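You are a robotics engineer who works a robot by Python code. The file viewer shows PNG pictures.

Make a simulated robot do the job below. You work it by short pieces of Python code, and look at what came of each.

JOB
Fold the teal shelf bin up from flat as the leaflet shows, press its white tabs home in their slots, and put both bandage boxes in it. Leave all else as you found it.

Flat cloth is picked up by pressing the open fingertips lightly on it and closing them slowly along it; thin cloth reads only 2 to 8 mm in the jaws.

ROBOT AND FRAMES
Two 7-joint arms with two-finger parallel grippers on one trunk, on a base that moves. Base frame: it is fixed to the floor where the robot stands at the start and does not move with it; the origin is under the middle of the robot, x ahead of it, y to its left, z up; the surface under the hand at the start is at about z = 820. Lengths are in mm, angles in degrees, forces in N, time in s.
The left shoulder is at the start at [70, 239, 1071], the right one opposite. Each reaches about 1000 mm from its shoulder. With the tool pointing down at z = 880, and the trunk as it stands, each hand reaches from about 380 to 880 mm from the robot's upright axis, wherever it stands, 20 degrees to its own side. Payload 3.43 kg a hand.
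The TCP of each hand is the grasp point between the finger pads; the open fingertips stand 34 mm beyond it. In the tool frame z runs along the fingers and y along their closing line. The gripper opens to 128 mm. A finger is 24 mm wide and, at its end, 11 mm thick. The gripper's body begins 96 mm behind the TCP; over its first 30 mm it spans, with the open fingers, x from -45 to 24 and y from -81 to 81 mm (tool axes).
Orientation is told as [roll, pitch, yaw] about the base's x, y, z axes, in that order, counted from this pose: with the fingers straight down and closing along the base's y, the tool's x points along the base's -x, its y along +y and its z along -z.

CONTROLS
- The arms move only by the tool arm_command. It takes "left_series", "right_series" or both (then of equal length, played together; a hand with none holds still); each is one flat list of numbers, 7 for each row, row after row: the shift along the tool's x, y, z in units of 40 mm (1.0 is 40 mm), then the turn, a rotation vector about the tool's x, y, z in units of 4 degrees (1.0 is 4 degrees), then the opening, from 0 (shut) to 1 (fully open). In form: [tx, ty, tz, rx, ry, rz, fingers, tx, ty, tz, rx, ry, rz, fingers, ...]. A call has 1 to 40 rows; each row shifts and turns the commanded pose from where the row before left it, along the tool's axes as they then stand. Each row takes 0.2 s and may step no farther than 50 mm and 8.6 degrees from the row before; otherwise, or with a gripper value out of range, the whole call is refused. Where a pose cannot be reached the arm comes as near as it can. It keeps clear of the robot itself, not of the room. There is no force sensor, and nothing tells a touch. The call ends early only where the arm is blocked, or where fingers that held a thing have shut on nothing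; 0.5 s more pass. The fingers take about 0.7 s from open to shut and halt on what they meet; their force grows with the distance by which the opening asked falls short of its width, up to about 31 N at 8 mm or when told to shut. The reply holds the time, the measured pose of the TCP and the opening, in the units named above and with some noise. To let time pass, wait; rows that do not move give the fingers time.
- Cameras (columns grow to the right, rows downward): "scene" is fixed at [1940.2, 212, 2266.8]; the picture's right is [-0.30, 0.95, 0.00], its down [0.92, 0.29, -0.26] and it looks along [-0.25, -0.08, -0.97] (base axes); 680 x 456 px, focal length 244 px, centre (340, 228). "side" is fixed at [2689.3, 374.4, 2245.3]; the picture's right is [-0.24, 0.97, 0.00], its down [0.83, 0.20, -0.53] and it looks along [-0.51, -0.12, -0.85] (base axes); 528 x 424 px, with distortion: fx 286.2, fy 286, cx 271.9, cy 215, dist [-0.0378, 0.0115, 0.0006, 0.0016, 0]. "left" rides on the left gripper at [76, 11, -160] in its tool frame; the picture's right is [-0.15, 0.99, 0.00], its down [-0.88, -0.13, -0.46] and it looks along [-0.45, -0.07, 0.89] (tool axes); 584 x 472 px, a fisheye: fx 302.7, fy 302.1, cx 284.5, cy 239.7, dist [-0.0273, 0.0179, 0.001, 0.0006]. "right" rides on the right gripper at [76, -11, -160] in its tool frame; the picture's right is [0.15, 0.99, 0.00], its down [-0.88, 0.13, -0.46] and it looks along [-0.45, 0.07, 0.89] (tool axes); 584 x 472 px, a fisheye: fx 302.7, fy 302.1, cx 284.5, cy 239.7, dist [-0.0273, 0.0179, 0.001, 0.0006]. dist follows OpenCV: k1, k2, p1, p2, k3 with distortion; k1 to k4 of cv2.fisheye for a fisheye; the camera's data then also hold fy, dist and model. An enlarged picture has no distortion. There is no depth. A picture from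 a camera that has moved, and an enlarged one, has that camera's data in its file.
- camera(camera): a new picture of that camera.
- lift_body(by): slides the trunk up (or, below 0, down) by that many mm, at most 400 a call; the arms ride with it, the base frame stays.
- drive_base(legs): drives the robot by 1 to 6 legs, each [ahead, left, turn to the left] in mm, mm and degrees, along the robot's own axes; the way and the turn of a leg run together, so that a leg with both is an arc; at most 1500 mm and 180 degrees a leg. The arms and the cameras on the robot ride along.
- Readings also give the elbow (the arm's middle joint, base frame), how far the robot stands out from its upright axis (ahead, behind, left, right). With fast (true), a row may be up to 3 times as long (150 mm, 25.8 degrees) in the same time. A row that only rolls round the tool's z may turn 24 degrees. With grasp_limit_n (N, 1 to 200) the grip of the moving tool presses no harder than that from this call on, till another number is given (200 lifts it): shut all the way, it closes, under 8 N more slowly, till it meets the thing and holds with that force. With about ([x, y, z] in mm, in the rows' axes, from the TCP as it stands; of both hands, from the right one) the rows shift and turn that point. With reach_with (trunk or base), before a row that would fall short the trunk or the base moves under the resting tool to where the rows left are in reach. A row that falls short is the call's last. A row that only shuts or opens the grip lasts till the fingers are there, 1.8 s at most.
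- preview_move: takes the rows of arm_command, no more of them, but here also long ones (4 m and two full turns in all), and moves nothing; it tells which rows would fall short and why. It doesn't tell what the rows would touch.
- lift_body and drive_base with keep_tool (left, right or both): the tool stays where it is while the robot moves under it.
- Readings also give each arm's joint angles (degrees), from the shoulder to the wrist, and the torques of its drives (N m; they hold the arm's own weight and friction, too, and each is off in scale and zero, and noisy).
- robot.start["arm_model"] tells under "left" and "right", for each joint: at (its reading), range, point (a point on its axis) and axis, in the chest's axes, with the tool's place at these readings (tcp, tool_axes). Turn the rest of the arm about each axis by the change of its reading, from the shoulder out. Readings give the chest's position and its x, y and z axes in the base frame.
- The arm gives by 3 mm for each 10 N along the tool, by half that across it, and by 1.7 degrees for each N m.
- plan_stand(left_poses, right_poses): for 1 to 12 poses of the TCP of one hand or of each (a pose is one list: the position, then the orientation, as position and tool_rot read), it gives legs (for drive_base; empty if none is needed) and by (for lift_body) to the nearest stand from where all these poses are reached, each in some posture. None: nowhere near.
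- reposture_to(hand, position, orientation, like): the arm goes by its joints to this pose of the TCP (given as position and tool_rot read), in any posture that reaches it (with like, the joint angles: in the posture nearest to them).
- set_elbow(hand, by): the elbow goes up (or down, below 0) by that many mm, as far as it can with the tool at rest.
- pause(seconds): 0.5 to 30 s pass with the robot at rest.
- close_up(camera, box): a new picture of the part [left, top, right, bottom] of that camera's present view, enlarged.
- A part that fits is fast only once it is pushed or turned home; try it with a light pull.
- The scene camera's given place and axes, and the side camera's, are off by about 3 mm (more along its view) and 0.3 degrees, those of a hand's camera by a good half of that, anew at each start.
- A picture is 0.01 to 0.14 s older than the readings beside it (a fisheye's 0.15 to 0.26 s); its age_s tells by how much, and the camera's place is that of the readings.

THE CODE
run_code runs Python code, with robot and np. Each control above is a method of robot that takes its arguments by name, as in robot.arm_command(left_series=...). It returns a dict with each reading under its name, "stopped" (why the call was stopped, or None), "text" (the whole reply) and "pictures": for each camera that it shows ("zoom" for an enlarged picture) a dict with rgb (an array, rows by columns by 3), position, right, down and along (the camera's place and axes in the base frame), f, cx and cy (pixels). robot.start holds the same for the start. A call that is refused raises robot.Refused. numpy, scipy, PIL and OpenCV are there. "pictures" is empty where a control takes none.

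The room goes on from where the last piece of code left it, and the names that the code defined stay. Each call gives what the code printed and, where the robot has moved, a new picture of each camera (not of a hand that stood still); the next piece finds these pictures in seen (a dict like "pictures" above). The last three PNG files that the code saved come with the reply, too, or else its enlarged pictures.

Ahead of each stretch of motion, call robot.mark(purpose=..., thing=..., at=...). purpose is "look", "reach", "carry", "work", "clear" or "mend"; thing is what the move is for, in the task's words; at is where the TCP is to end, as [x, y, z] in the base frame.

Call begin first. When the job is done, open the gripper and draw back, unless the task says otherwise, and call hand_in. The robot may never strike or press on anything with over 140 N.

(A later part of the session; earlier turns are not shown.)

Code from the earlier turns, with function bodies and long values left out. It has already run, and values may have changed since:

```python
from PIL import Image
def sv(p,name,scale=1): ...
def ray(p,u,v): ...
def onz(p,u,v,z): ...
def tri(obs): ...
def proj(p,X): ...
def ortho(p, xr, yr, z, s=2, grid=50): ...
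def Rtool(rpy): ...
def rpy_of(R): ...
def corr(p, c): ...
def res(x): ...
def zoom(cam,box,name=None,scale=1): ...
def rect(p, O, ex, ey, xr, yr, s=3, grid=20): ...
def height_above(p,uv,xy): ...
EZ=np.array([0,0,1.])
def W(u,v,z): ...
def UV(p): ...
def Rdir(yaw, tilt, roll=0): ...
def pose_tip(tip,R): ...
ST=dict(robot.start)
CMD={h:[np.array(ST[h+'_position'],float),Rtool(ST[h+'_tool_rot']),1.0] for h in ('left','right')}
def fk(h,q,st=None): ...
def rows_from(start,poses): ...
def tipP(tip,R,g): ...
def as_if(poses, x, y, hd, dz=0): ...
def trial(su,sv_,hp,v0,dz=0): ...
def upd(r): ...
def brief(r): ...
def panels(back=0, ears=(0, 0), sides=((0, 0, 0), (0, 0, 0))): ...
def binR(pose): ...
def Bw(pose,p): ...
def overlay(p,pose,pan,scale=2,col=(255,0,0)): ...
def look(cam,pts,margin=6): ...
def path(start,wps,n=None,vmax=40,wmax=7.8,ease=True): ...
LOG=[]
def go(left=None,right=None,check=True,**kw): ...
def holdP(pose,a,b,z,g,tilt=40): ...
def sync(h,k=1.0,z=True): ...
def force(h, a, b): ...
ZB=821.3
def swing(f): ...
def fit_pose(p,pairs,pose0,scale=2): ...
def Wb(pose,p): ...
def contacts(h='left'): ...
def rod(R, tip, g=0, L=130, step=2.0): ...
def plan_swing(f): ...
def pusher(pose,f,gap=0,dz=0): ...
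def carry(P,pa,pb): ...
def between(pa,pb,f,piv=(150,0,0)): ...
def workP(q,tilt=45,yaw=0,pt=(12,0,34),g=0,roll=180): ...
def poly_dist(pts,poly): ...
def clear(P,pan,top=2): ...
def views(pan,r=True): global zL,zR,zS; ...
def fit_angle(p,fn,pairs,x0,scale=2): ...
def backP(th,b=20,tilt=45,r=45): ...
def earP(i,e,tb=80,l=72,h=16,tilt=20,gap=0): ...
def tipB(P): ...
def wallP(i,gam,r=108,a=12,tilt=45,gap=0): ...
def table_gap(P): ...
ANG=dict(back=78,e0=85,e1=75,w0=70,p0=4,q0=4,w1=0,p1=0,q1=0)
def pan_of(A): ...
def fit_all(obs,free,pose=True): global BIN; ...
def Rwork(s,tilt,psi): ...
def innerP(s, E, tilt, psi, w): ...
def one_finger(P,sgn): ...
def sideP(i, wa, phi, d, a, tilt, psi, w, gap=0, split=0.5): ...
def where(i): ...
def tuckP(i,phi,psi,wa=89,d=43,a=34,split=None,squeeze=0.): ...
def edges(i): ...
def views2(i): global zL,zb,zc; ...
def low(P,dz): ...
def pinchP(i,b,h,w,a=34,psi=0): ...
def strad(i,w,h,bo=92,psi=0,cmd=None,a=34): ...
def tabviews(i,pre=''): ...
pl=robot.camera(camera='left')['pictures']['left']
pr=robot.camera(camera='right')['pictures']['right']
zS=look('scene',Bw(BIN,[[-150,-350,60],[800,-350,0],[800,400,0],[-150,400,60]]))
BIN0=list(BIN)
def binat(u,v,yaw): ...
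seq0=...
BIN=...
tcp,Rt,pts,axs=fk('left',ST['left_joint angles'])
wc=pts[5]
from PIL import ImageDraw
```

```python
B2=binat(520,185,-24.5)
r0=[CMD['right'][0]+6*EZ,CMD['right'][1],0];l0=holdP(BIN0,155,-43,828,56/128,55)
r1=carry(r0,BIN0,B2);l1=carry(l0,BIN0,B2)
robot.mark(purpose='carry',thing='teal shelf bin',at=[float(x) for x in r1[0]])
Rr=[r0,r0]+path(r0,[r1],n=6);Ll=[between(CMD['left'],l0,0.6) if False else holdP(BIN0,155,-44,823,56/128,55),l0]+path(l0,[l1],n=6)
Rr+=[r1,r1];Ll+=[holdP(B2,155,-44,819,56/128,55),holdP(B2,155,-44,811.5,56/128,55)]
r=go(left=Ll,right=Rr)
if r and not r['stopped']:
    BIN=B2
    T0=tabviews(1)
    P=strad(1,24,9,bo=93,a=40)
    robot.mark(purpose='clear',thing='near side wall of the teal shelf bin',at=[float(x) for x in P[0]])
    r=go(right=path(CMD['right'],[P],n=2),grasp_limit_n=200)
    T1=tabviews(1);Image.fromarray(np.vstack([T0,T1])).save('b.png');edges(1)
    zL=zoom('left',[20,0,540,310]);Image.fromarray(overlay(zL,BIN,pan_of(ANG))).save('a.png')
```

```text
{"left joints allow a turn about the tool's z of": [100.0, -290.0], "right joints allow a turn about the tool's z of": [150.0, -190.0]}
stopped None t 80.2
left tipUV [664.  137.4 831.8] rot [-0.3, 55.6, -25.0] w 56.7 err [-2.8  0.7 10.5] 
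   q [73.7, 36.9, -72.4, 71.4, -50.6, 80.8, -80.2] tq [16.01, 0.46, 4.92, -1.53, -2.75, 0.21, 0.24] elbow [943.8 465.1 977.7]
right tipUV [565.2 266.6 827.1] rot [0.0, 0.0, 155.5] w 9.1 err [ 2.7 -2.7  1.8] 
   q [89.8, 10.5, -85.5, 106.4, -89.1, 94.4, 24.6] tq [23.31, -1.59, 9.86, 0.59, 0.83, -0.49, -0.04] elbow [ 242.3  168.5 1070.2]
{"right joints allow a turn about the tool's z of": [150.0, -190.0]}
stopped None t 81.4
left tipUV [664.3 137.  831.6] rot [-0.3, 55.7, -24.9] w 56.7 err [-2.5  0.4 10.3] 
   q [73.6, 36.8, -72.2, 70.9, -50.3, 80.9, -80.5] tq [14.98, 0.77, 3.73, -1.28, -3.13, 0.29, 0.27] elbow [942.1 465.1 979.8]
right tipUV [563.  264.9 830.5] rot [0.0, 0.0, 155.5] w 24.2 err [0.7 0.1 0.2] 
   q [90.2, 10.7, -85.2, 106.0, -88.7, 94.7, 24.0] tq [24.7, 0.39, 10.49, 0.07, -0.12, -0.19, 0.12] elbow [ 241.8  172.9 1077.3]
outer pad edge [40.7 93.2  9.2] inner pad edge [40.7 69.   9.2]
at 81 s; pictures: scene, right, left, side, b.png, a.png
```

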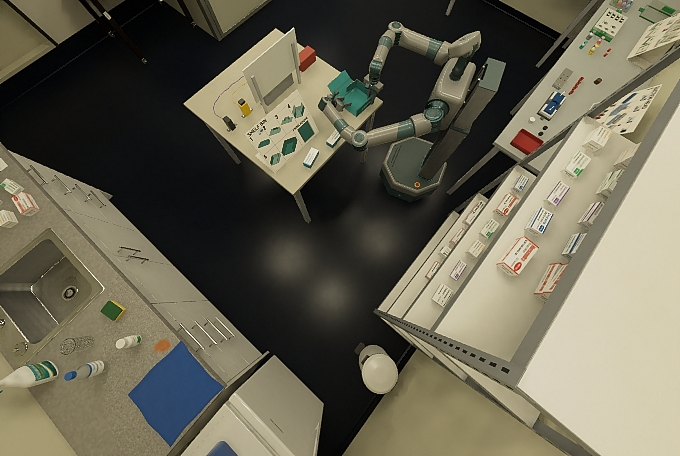

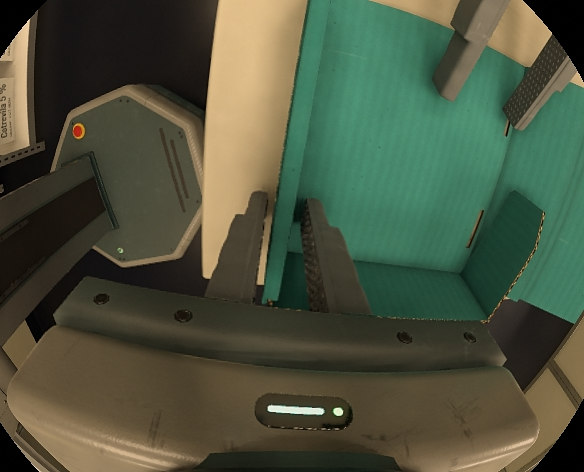

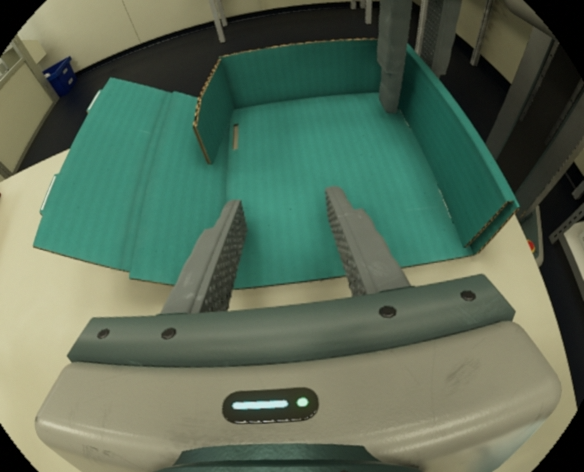

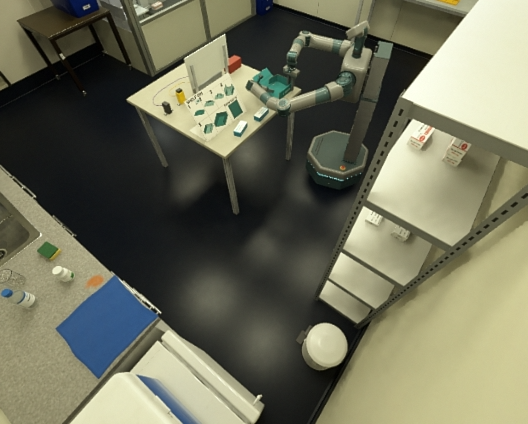

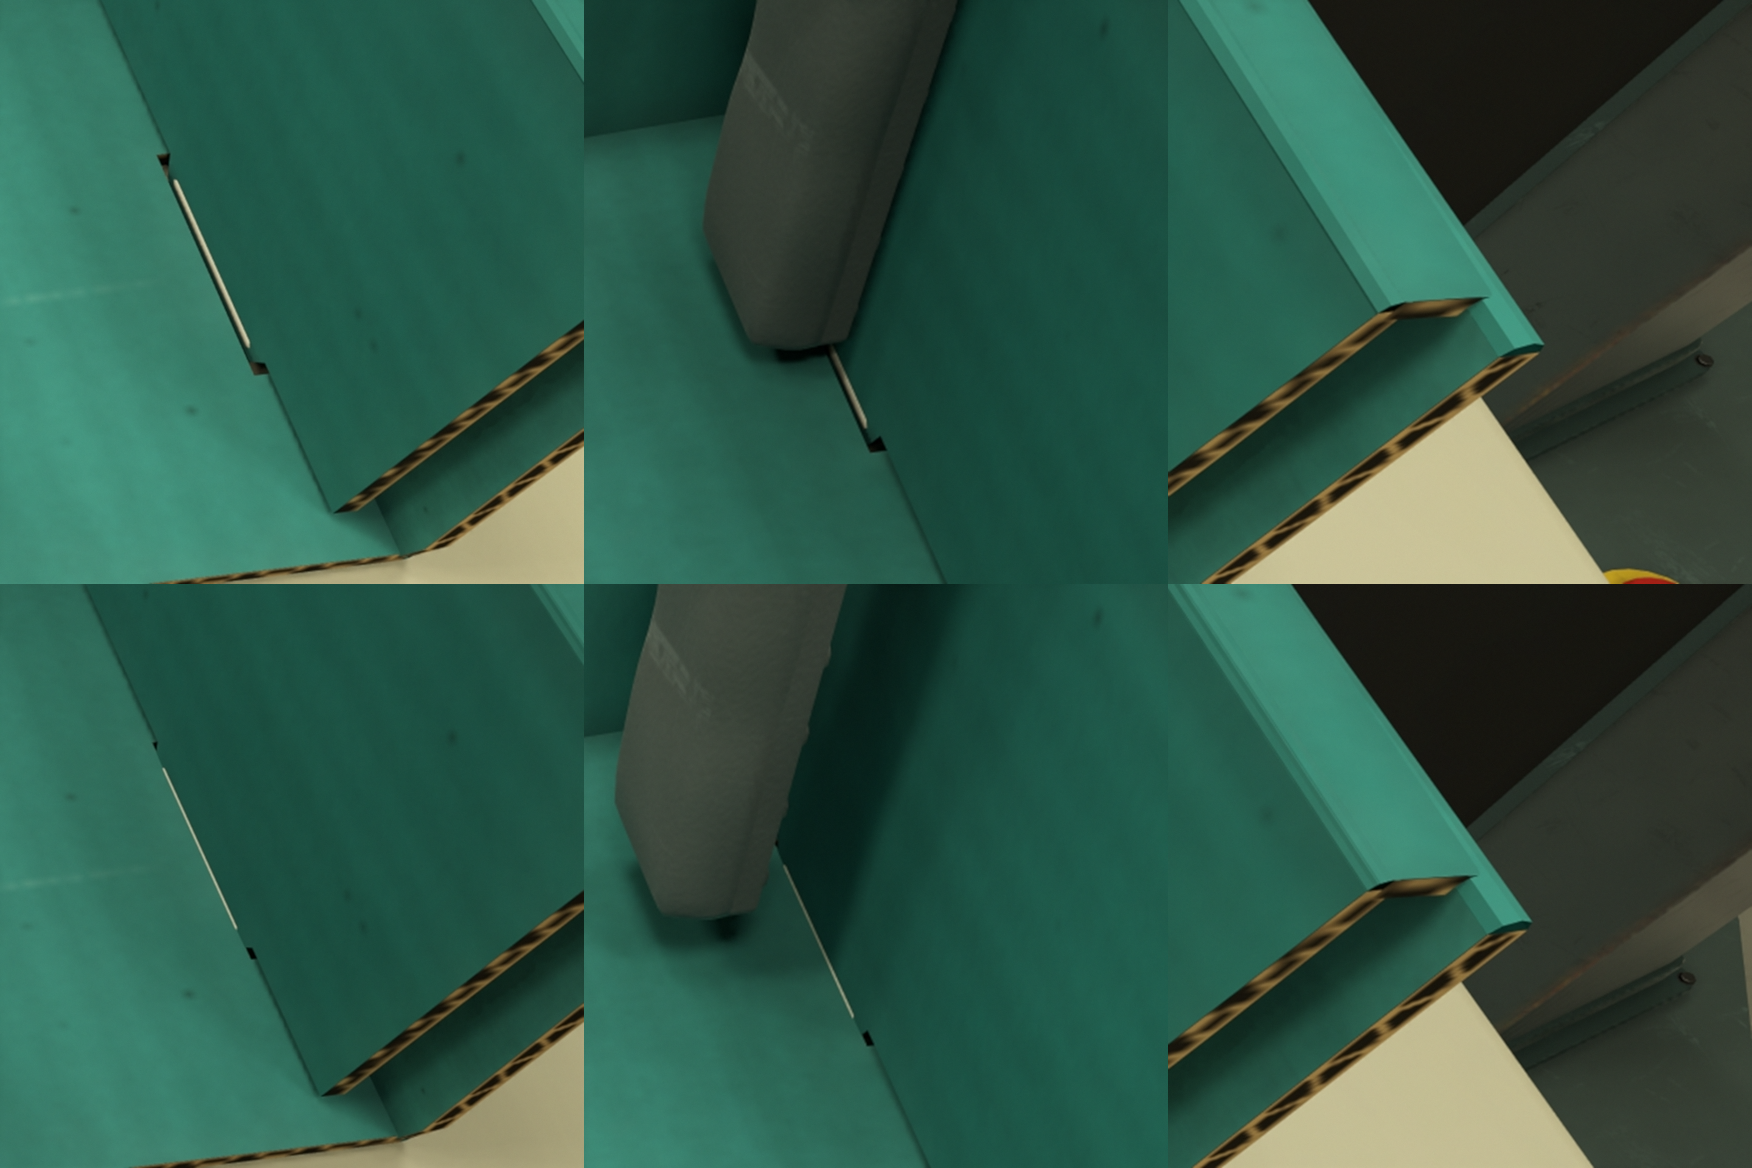

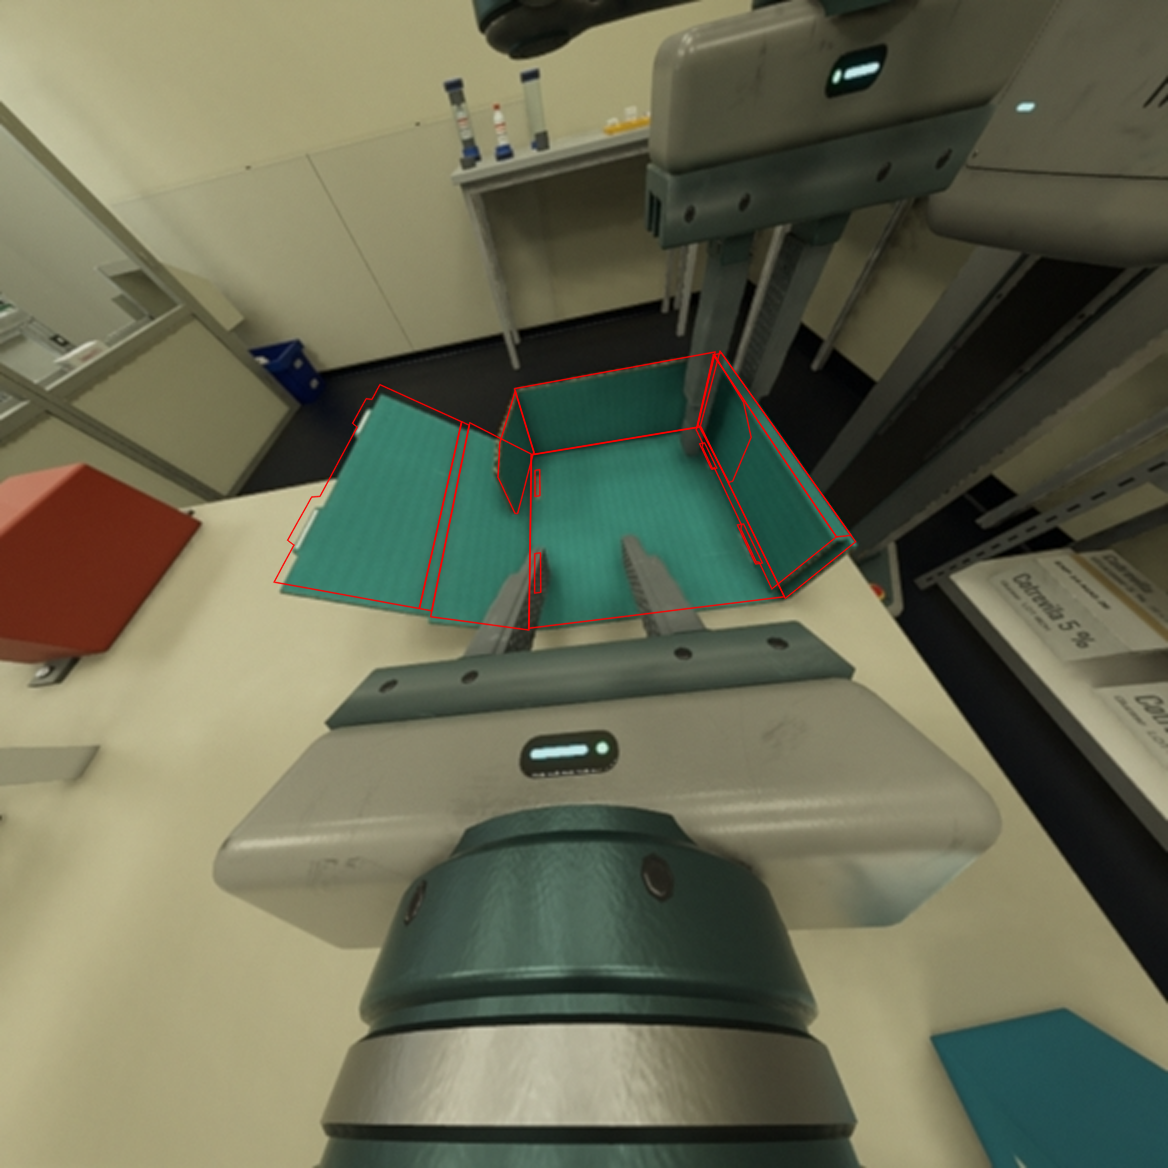

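```python
ANG['w0']=39
zL=zoom('left',[20,30,330,300]);Image.fromarray(overlay(zL,BIN,pan_of(ANG))).save('a.png')
zL2=zoom('left',[200,20,530,300]);Image.fromarray(overlay(zL2,BIN,pan_of(ANG))).save('b.png')
zS=look('scene',Bw(BIN,[[-40,-220,90],[200,-220,0],[200,130,0],[-40,130,60]]));Image.fromarray(overlay(zS,BIN,pan_of(ANG))).save('c.png')
```

```text
at 81 s; pictures: a.png, b.png, c.png
```

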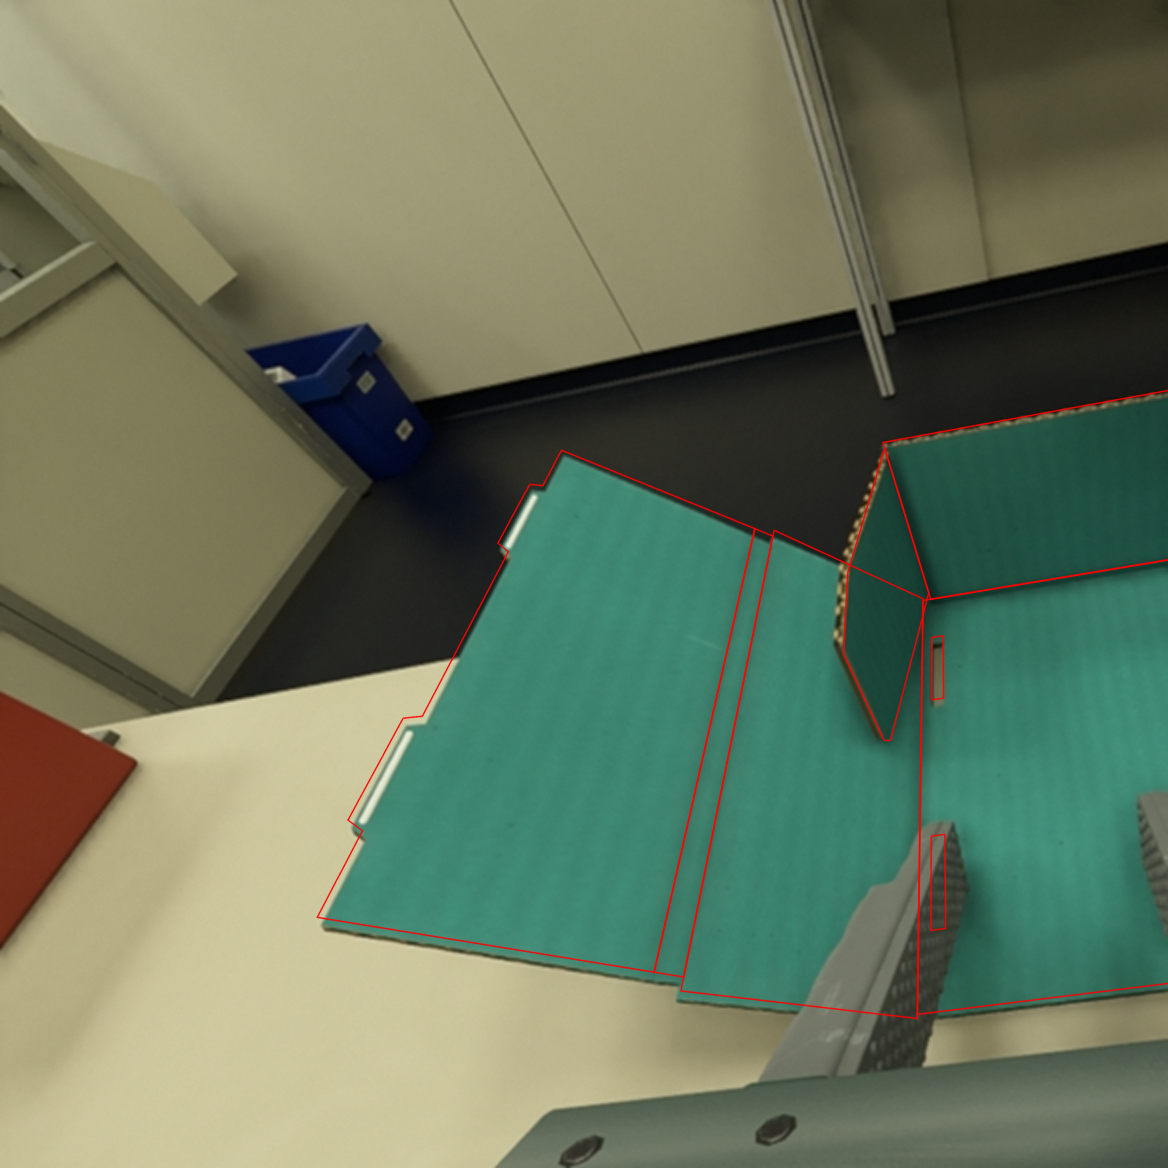

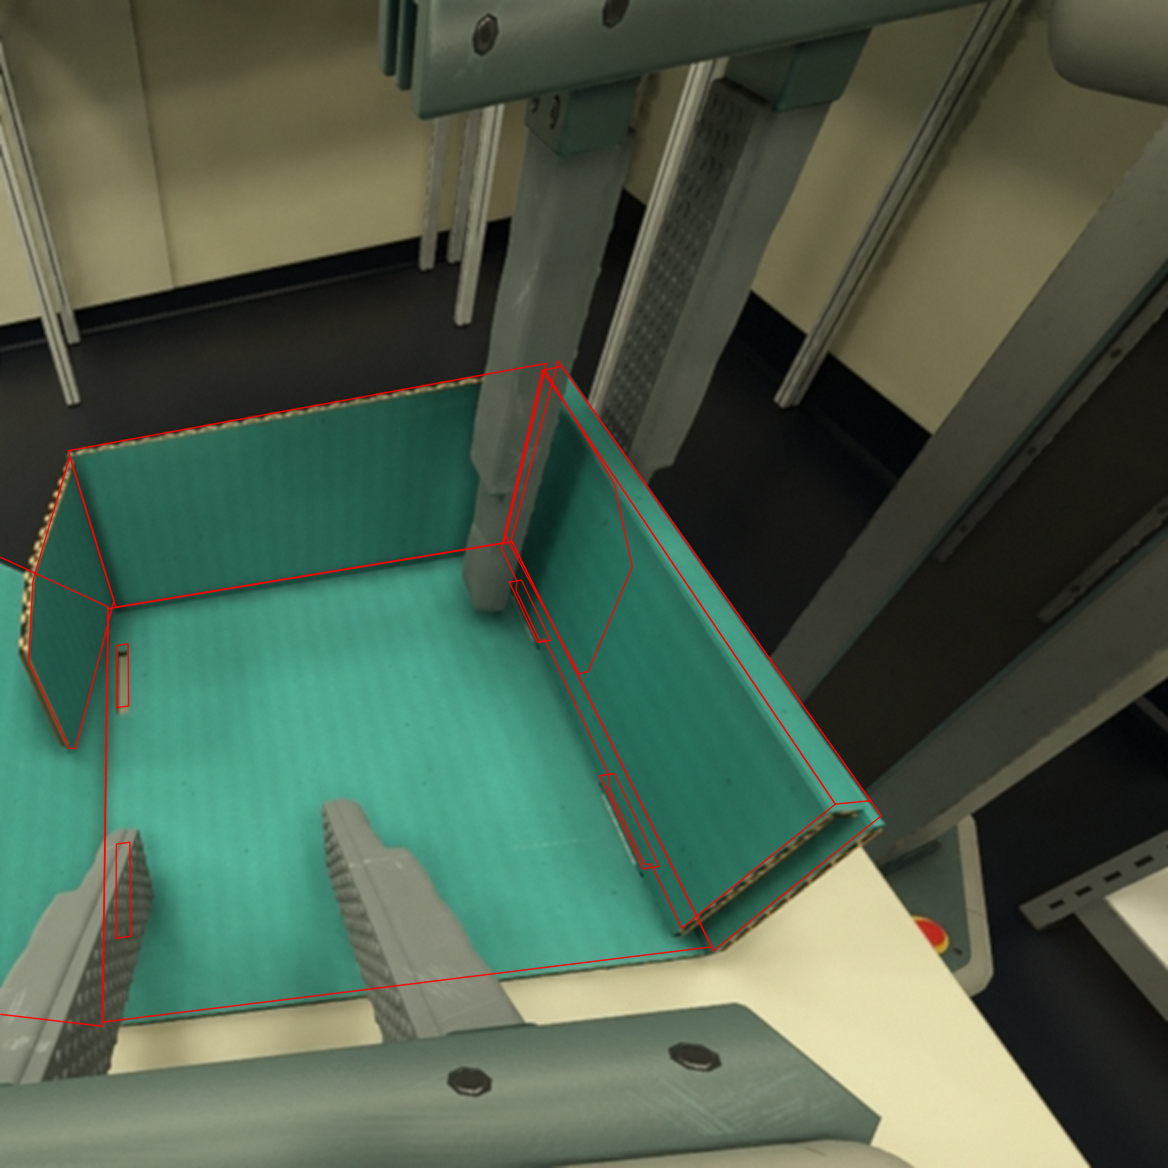

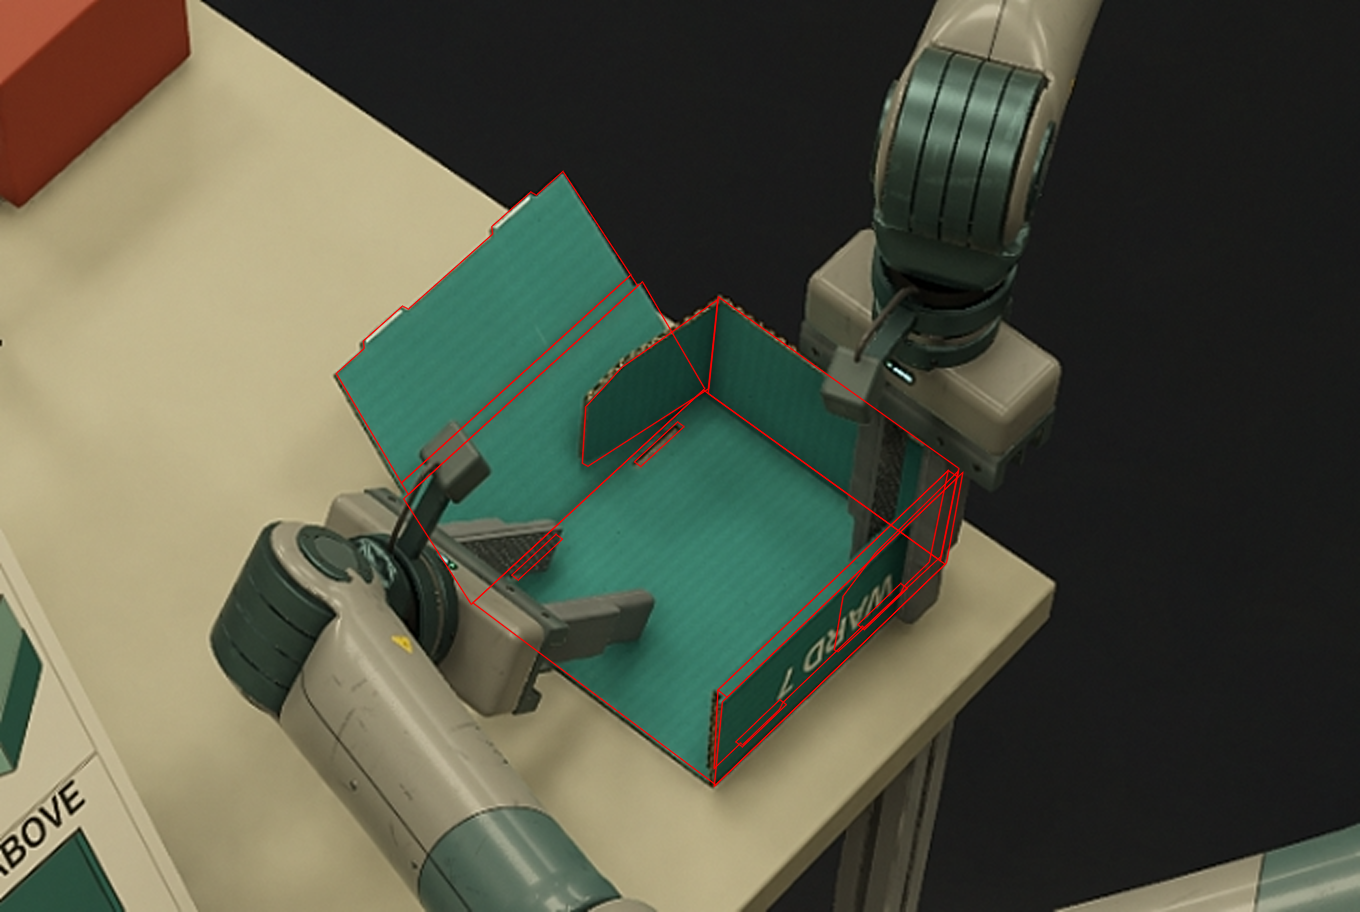

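```python
BIN=list(Bw(BIN,[1,0,0]))+[BIN[3]]
pan=pan_of(ANG);I=pan['inner0']
t1=look('left',Bw(BIN,I[3:7]),6);t2=look('right',Bw(BIN,I[7:11]),6) if False else look('left',Bw(BIN,I[3:5]),10)
t3=look('left',Bw(BIN,[[160,79,1],[170,82,1]]),10)
Image.fromarray(np.hstack([t1['rgb'],t2['rgb'],t3['rgb']])).save('a.png')
seqA=[(39,0,45,14,42,0,6),(46,10,45,17,38,3,14),(58,12,46,20,33,8,28),(69,12,48,23,28,13,42),(79,13,49,26,22,17,56),(87,15,50,29,15,19,57),(88,28,51,28,10,19,57),(88,41,50,30,6,19,57),(88,53,49,31,3,19,57),(88,64,48,32,1,18,57),(88,76,47.5,33,0,17,57),(88,84,47,33,0,16,57)]
for x in seqA:
    P,inf=sideP(0,*x);R_=P[1];w=P[2]*64
    print(x,inf,'outer pad edge',Wb(BIN,P[0]+R_@np.array([0,w,34.])))
P0=sideP(0,*seqA[0],gap=7)[0];print(tipB(P0),clear(P0,pan))
for x in [(112,6,85),(122,5,87),(132,4,88),(141,2,88)]:
    P,inf=tuckP(0,x[0],x[1],wa=x[2],d=46);P=low(P,2);print(x,inf,Wb(BIN,P[0]+P[1]@np.array([0,P[2]*64,34.])))
```

```text
(39, 0, 45, 14, 42, 0, 6) {'E': array([  14. , -198.9,   52.5]), 'outer': (13.7, 'inner0'), 'table': 45.8} outer pad edge [  14.  -205.    52.5]
(46, 10, 45, 17, 38, 3, 14) {'E': array([  17. , -181.8,   77.5]), 'outer': (25.0, 'inner0'), 'table': 70.1} outer pad edge [  17.  -195.8   76.8]
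(58, 12, 46, 20, 33, 8, 28) {'E': array([  20. , -155.6,   98.3]), 'outer': (39.0, 'inner0'), 'table': 87.7} outer pad edge [  20.  -183.4   94.4]
(69, 12, 48, 23, 28, 13, 42) {'E': array([  23. , -132.8,  110.2]), 'outer': (52.9, 'inner0'), 'table': 94.1} outer pad edge [  23.  -173.8  100.8]
(79, 13, 49, 26, 22, 17, 56) {'E': array([  26. , -112.6,  116.1]), 'outer': (63.3, 'inner0'), 'table': 93.5} outer pad edge [  26.  -166.2   99.7]
(87, 15, 50, 29, 15, 19, 57) {'E': array([ 29. , -93.6, 118.2]), 'outer': (58.3, 'inner0'), 'table': 94.4} outer pad edge [  29.  -147.5   99.7]
(88, 28, 51, 28, 10, 19, 57) {'E': array([ 28. , -78.2, 116.4]), 'outer': (48.1, 'inner0'), 'table': 93.6} outer pad edge [  28.  -132.1   97.9]
(88, 41, 50, 30, 6, 19, 57) {'E': array([ 30. , -66.5, 109.7]), 'outer': (36.2, 'inner0'), 'table': 87.6} outer pad edge [  30.  -120.4   91.1]
(88, 53, 49, 31, 3, 19, 57) {'E': array([ 31. , -57.5, 101. ]), 'outer': (25.2, 'inner0'), 'table': 79.6} outer pad edge [  31.  -111.4   82.5]
(88, 64, 48, 32, 1, 18, 57) {'E': array([ 32. , -51.5,  91.8]), 'outer': (17.0, 'strip0'), 'table': 71.9} outer pad edge [  32.  -105.7   74.2]
(88, 76, 47.5, 33, 0, 17, 57) {'E': array([ 33. , -46.8,  81.2]), 'outer': (9.4, 'outer0'), 'table': 62.6} outer pad edge [  33.  -101.3   64.6]
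(88, 84, 47, 33, 0, 16, 57) {'E': array([ 33. , -45.5,  75.2]), 'outer': (8.3, 'outer0'), 'table': 57.7} outer pad edge [  33.  -100.3   59.5]
[  14.  -207.7   45.4] [(6.0, 'inner0'), (49.7, 'strip0')]
(112, 6, 85) {'E': array([ 34. , -43.8,  53.8]), 'w': np.float64(50.6)} [ 34.  -94.2  46.5]
(122, 5, 87) {'E': array([ 34. , -44.8,  44.4]), 'w': np.float64(47.4)} [ 34.  -92.   38.2]
(132, 4, 88) {'E': array([ 34. , -48.3,  36.5]), 'w': np.float64(42.9)} [ 34.  -91.1  31.5]
(141, 2, 88) {'E': array([ 34. , -53.1,  30.8]), 'w': np.float64(37.9)} [ 34.  -90.9  27.5]
at 81 s; pictures: a.png
```

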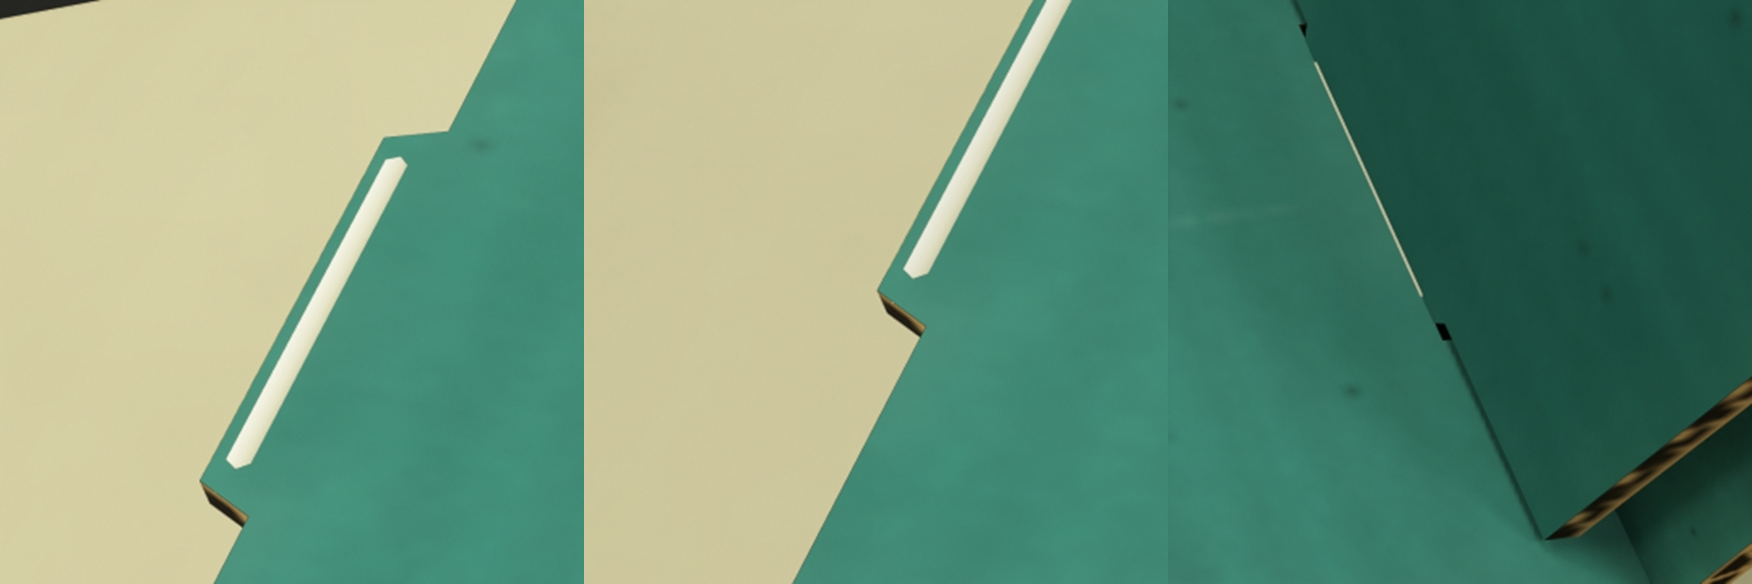

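```python
def topP(i,h,a=60,b=81.5,psi=-10): return pinchP(i,b,h,0,a=a,psi=psi)
up=strad(1,24,69,bo=95,a=46)
robot.mark(purpose='work',thing='white tabs of the near side wall',at=[float(x) for x in topP(1,64.4)[0]])
rows=path(CMD['right'],[up],n=2)+[pinchP(1,82,75,0,a=54,psi=-6),topP(1,72),topP(1,66),topP(1,59),topP(1,52)]
r=go(right=rows)
print(force('right',LOG[-2],LOG[-1]));edges(1)
T2=tabviews(1);Image.fromarray(np.vstack([T1,T2])).save('b.png')
zb=look('left',Bw(BIN,[[40,70,55],[80,95,75]]),10);sv(zb,'a.png',1.5)
```

```text
{"right joints allow a turn about the tool's z of": [160.0, -190.0]}
stopped None t 83.3
left tipUV [665.1 136.1 833.5] rot [-0.2, 56.1, -24.8] w 56.7 err [-1.7 -0.5 12.2] 
   q [73.6, 36.7, -72.1, 70.6, -50.1, 81.2, -80.6] tq [13.67, 0.77, 2.51, -0.54, -3.45, 0.32, 0.21] elbow [942.1 465.1 979.8]
right tipUV [581.6 264.6 878.7] rot [-9.7, 0.2, 154.9] w 9.9 err [-1.7 -0.   5.4] 
   q [91.8, 9.4, -80.6, 96.1, -78.0, 96.4, 17.5] tq [26.98, 0.12, 12.13, -1.18, -0.53, -1.43, -0.22] elbow [ 249.8  169.8 1090.8]
[-4.7  1.1 -3. ]
outer pad edge [58.3 86.3 58.2] inner pad edge [58.2 76.5 56.6]
at 83 s; pictures: scene, right, side, b.png, a.png
```

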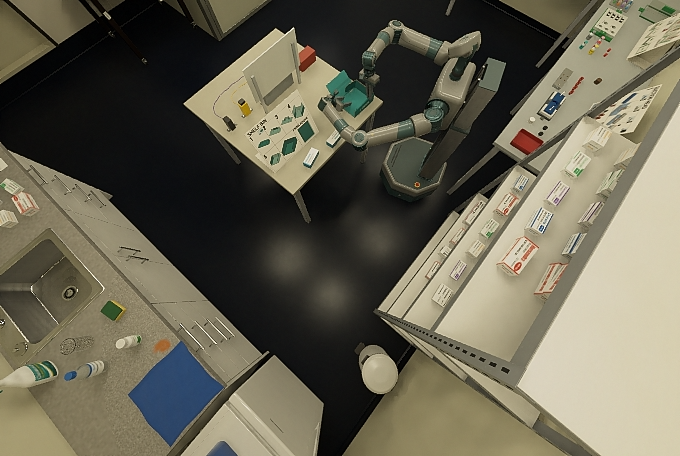

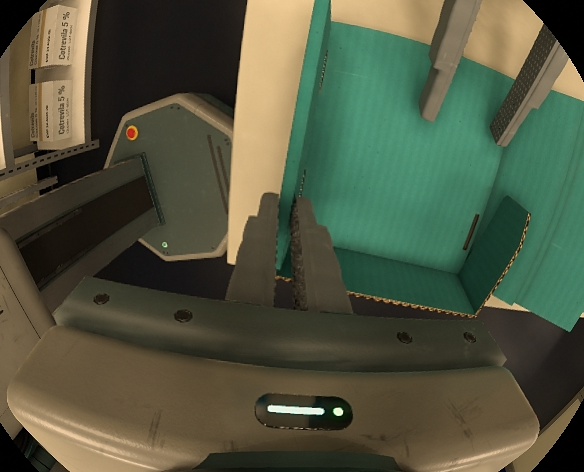

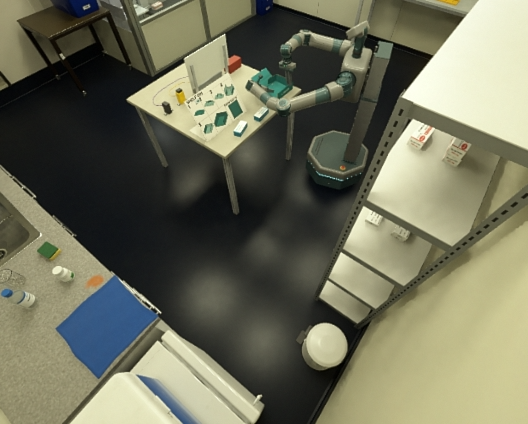

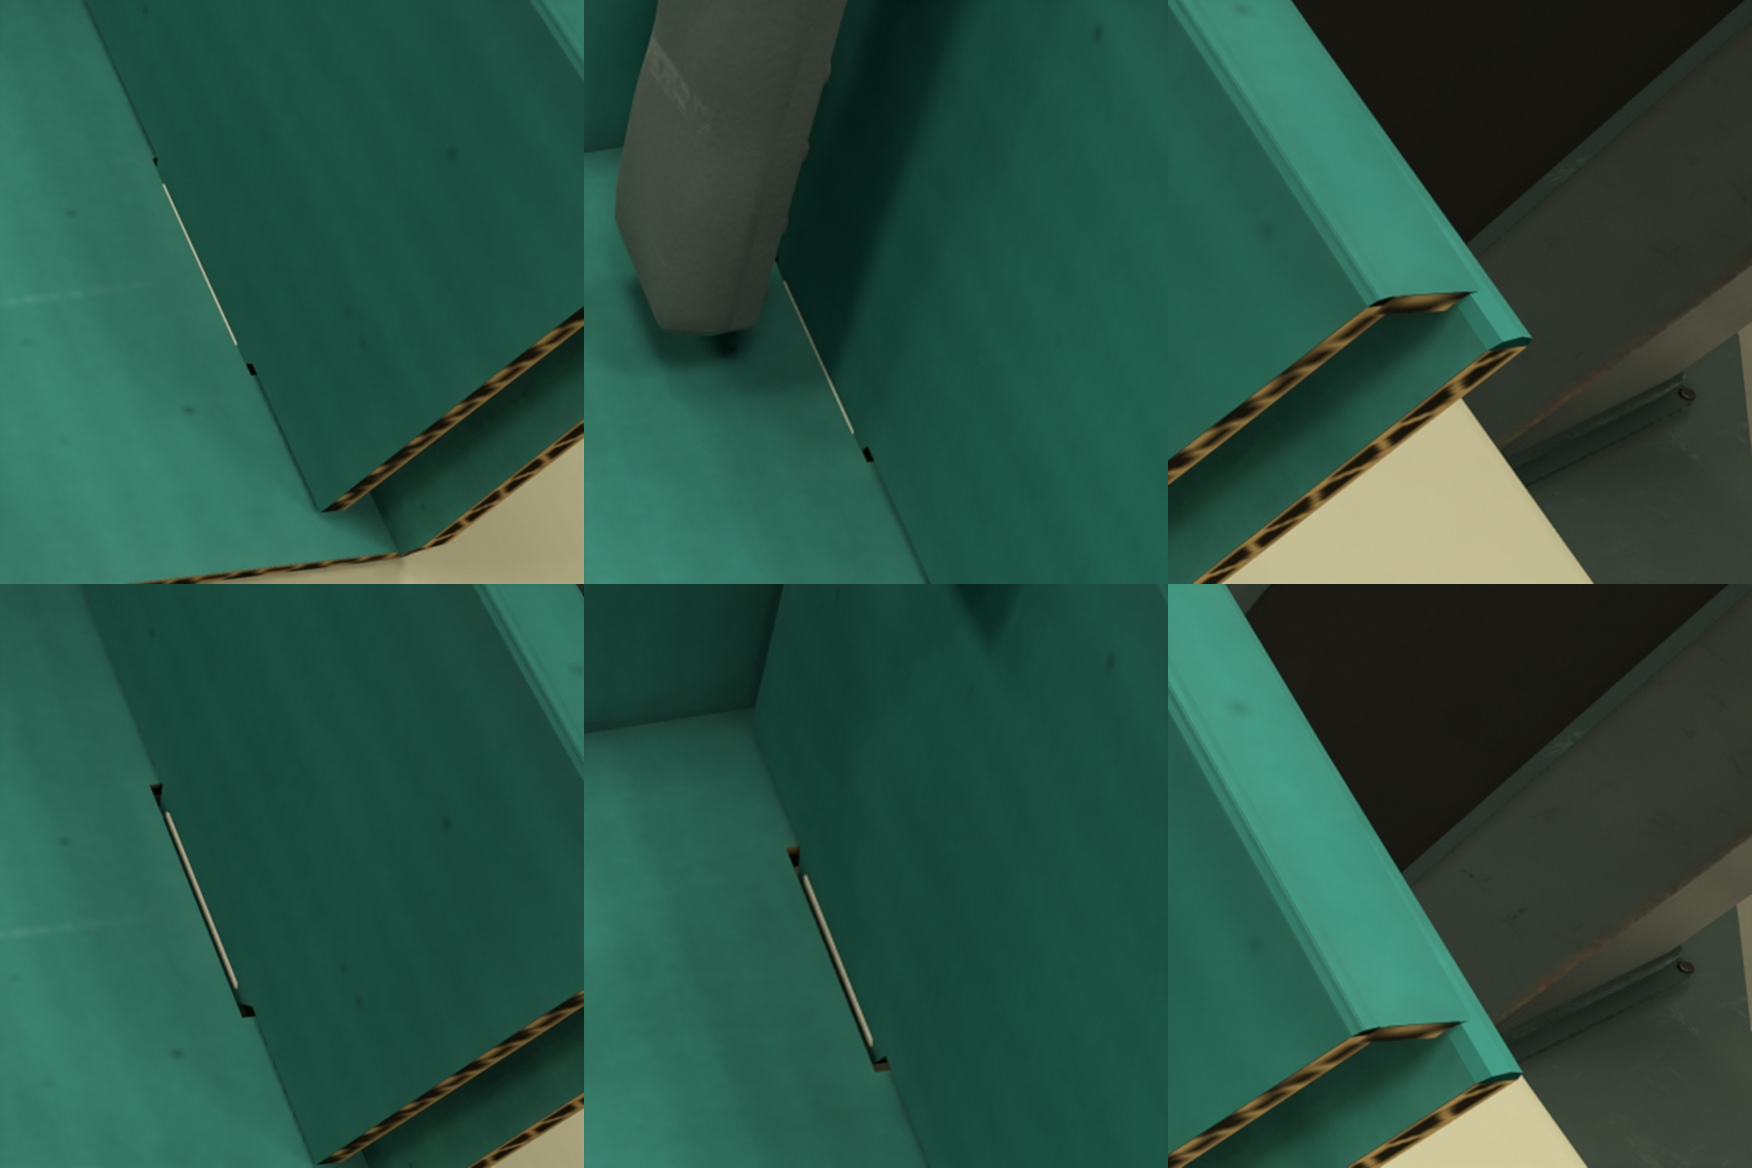

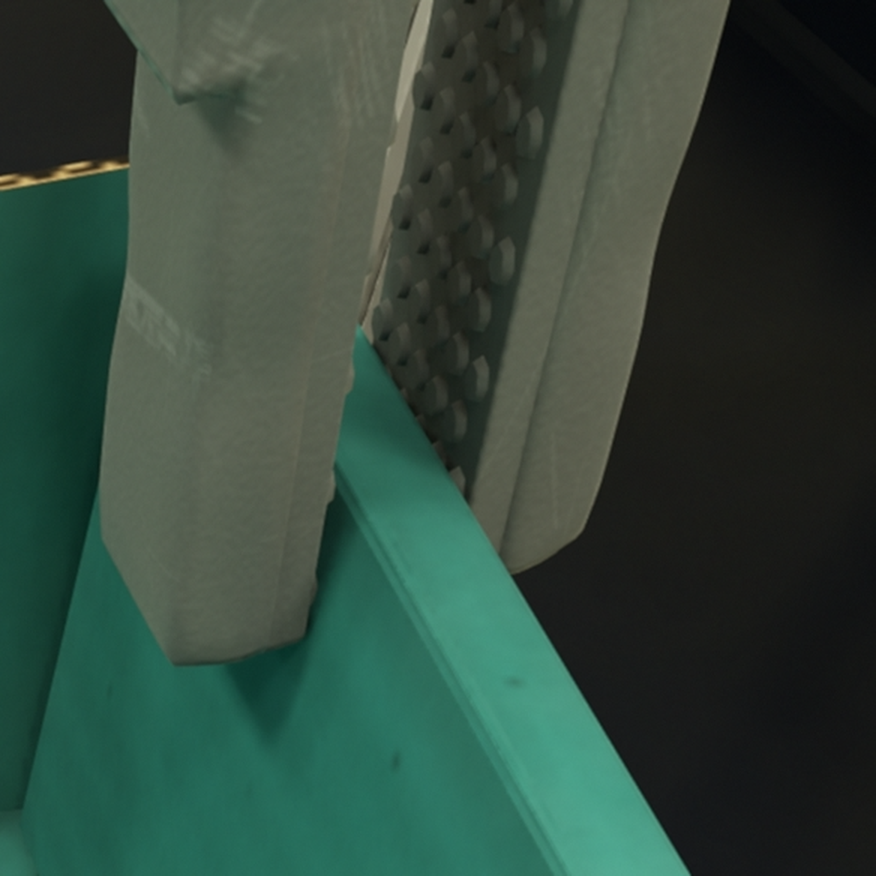

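```python
pan=pan_of(ANG)
zL=zoom('left',[150,20,530,300]);Image.fromarray(overlay(zL,BIN,pan)).save('a.png')
zS=look('scene',Bw(BIN,[[-40,-220,90],[200,-220,0],[200,130,0],[-40,130,60]]));Image.fromarray(overlay(zS,BIN,pan)).save('b.png')
zR=zoom('right',[230,10,560,330]);Image.fromarray(overlay(zR,BIN,pan)).save('c.png')
print(ST['chest position'],LOG[-2]['chest position'],ST['chest axes'],LOG[-2]['chest axes'])
print(force('left',LOG[-2],LOG[-1]))
```

```text
[623.4, 526.5, 1070.5] [622.7, 525.5, 1070.9] [[-0.1015, -0.9948, -0.0025], [0.9948, -0.1015, -0.0004], [0.0001, -0.0025, 1.0]] [[-0.1015, -0.9948, -0.0028], [0.9948, -0.1015, -0.0008], [0.0005, -0.0029, 1.0]]
[ 1.3 -0.1  2.3]
at 83 s; pictures: a.png, b.png, c.png
```

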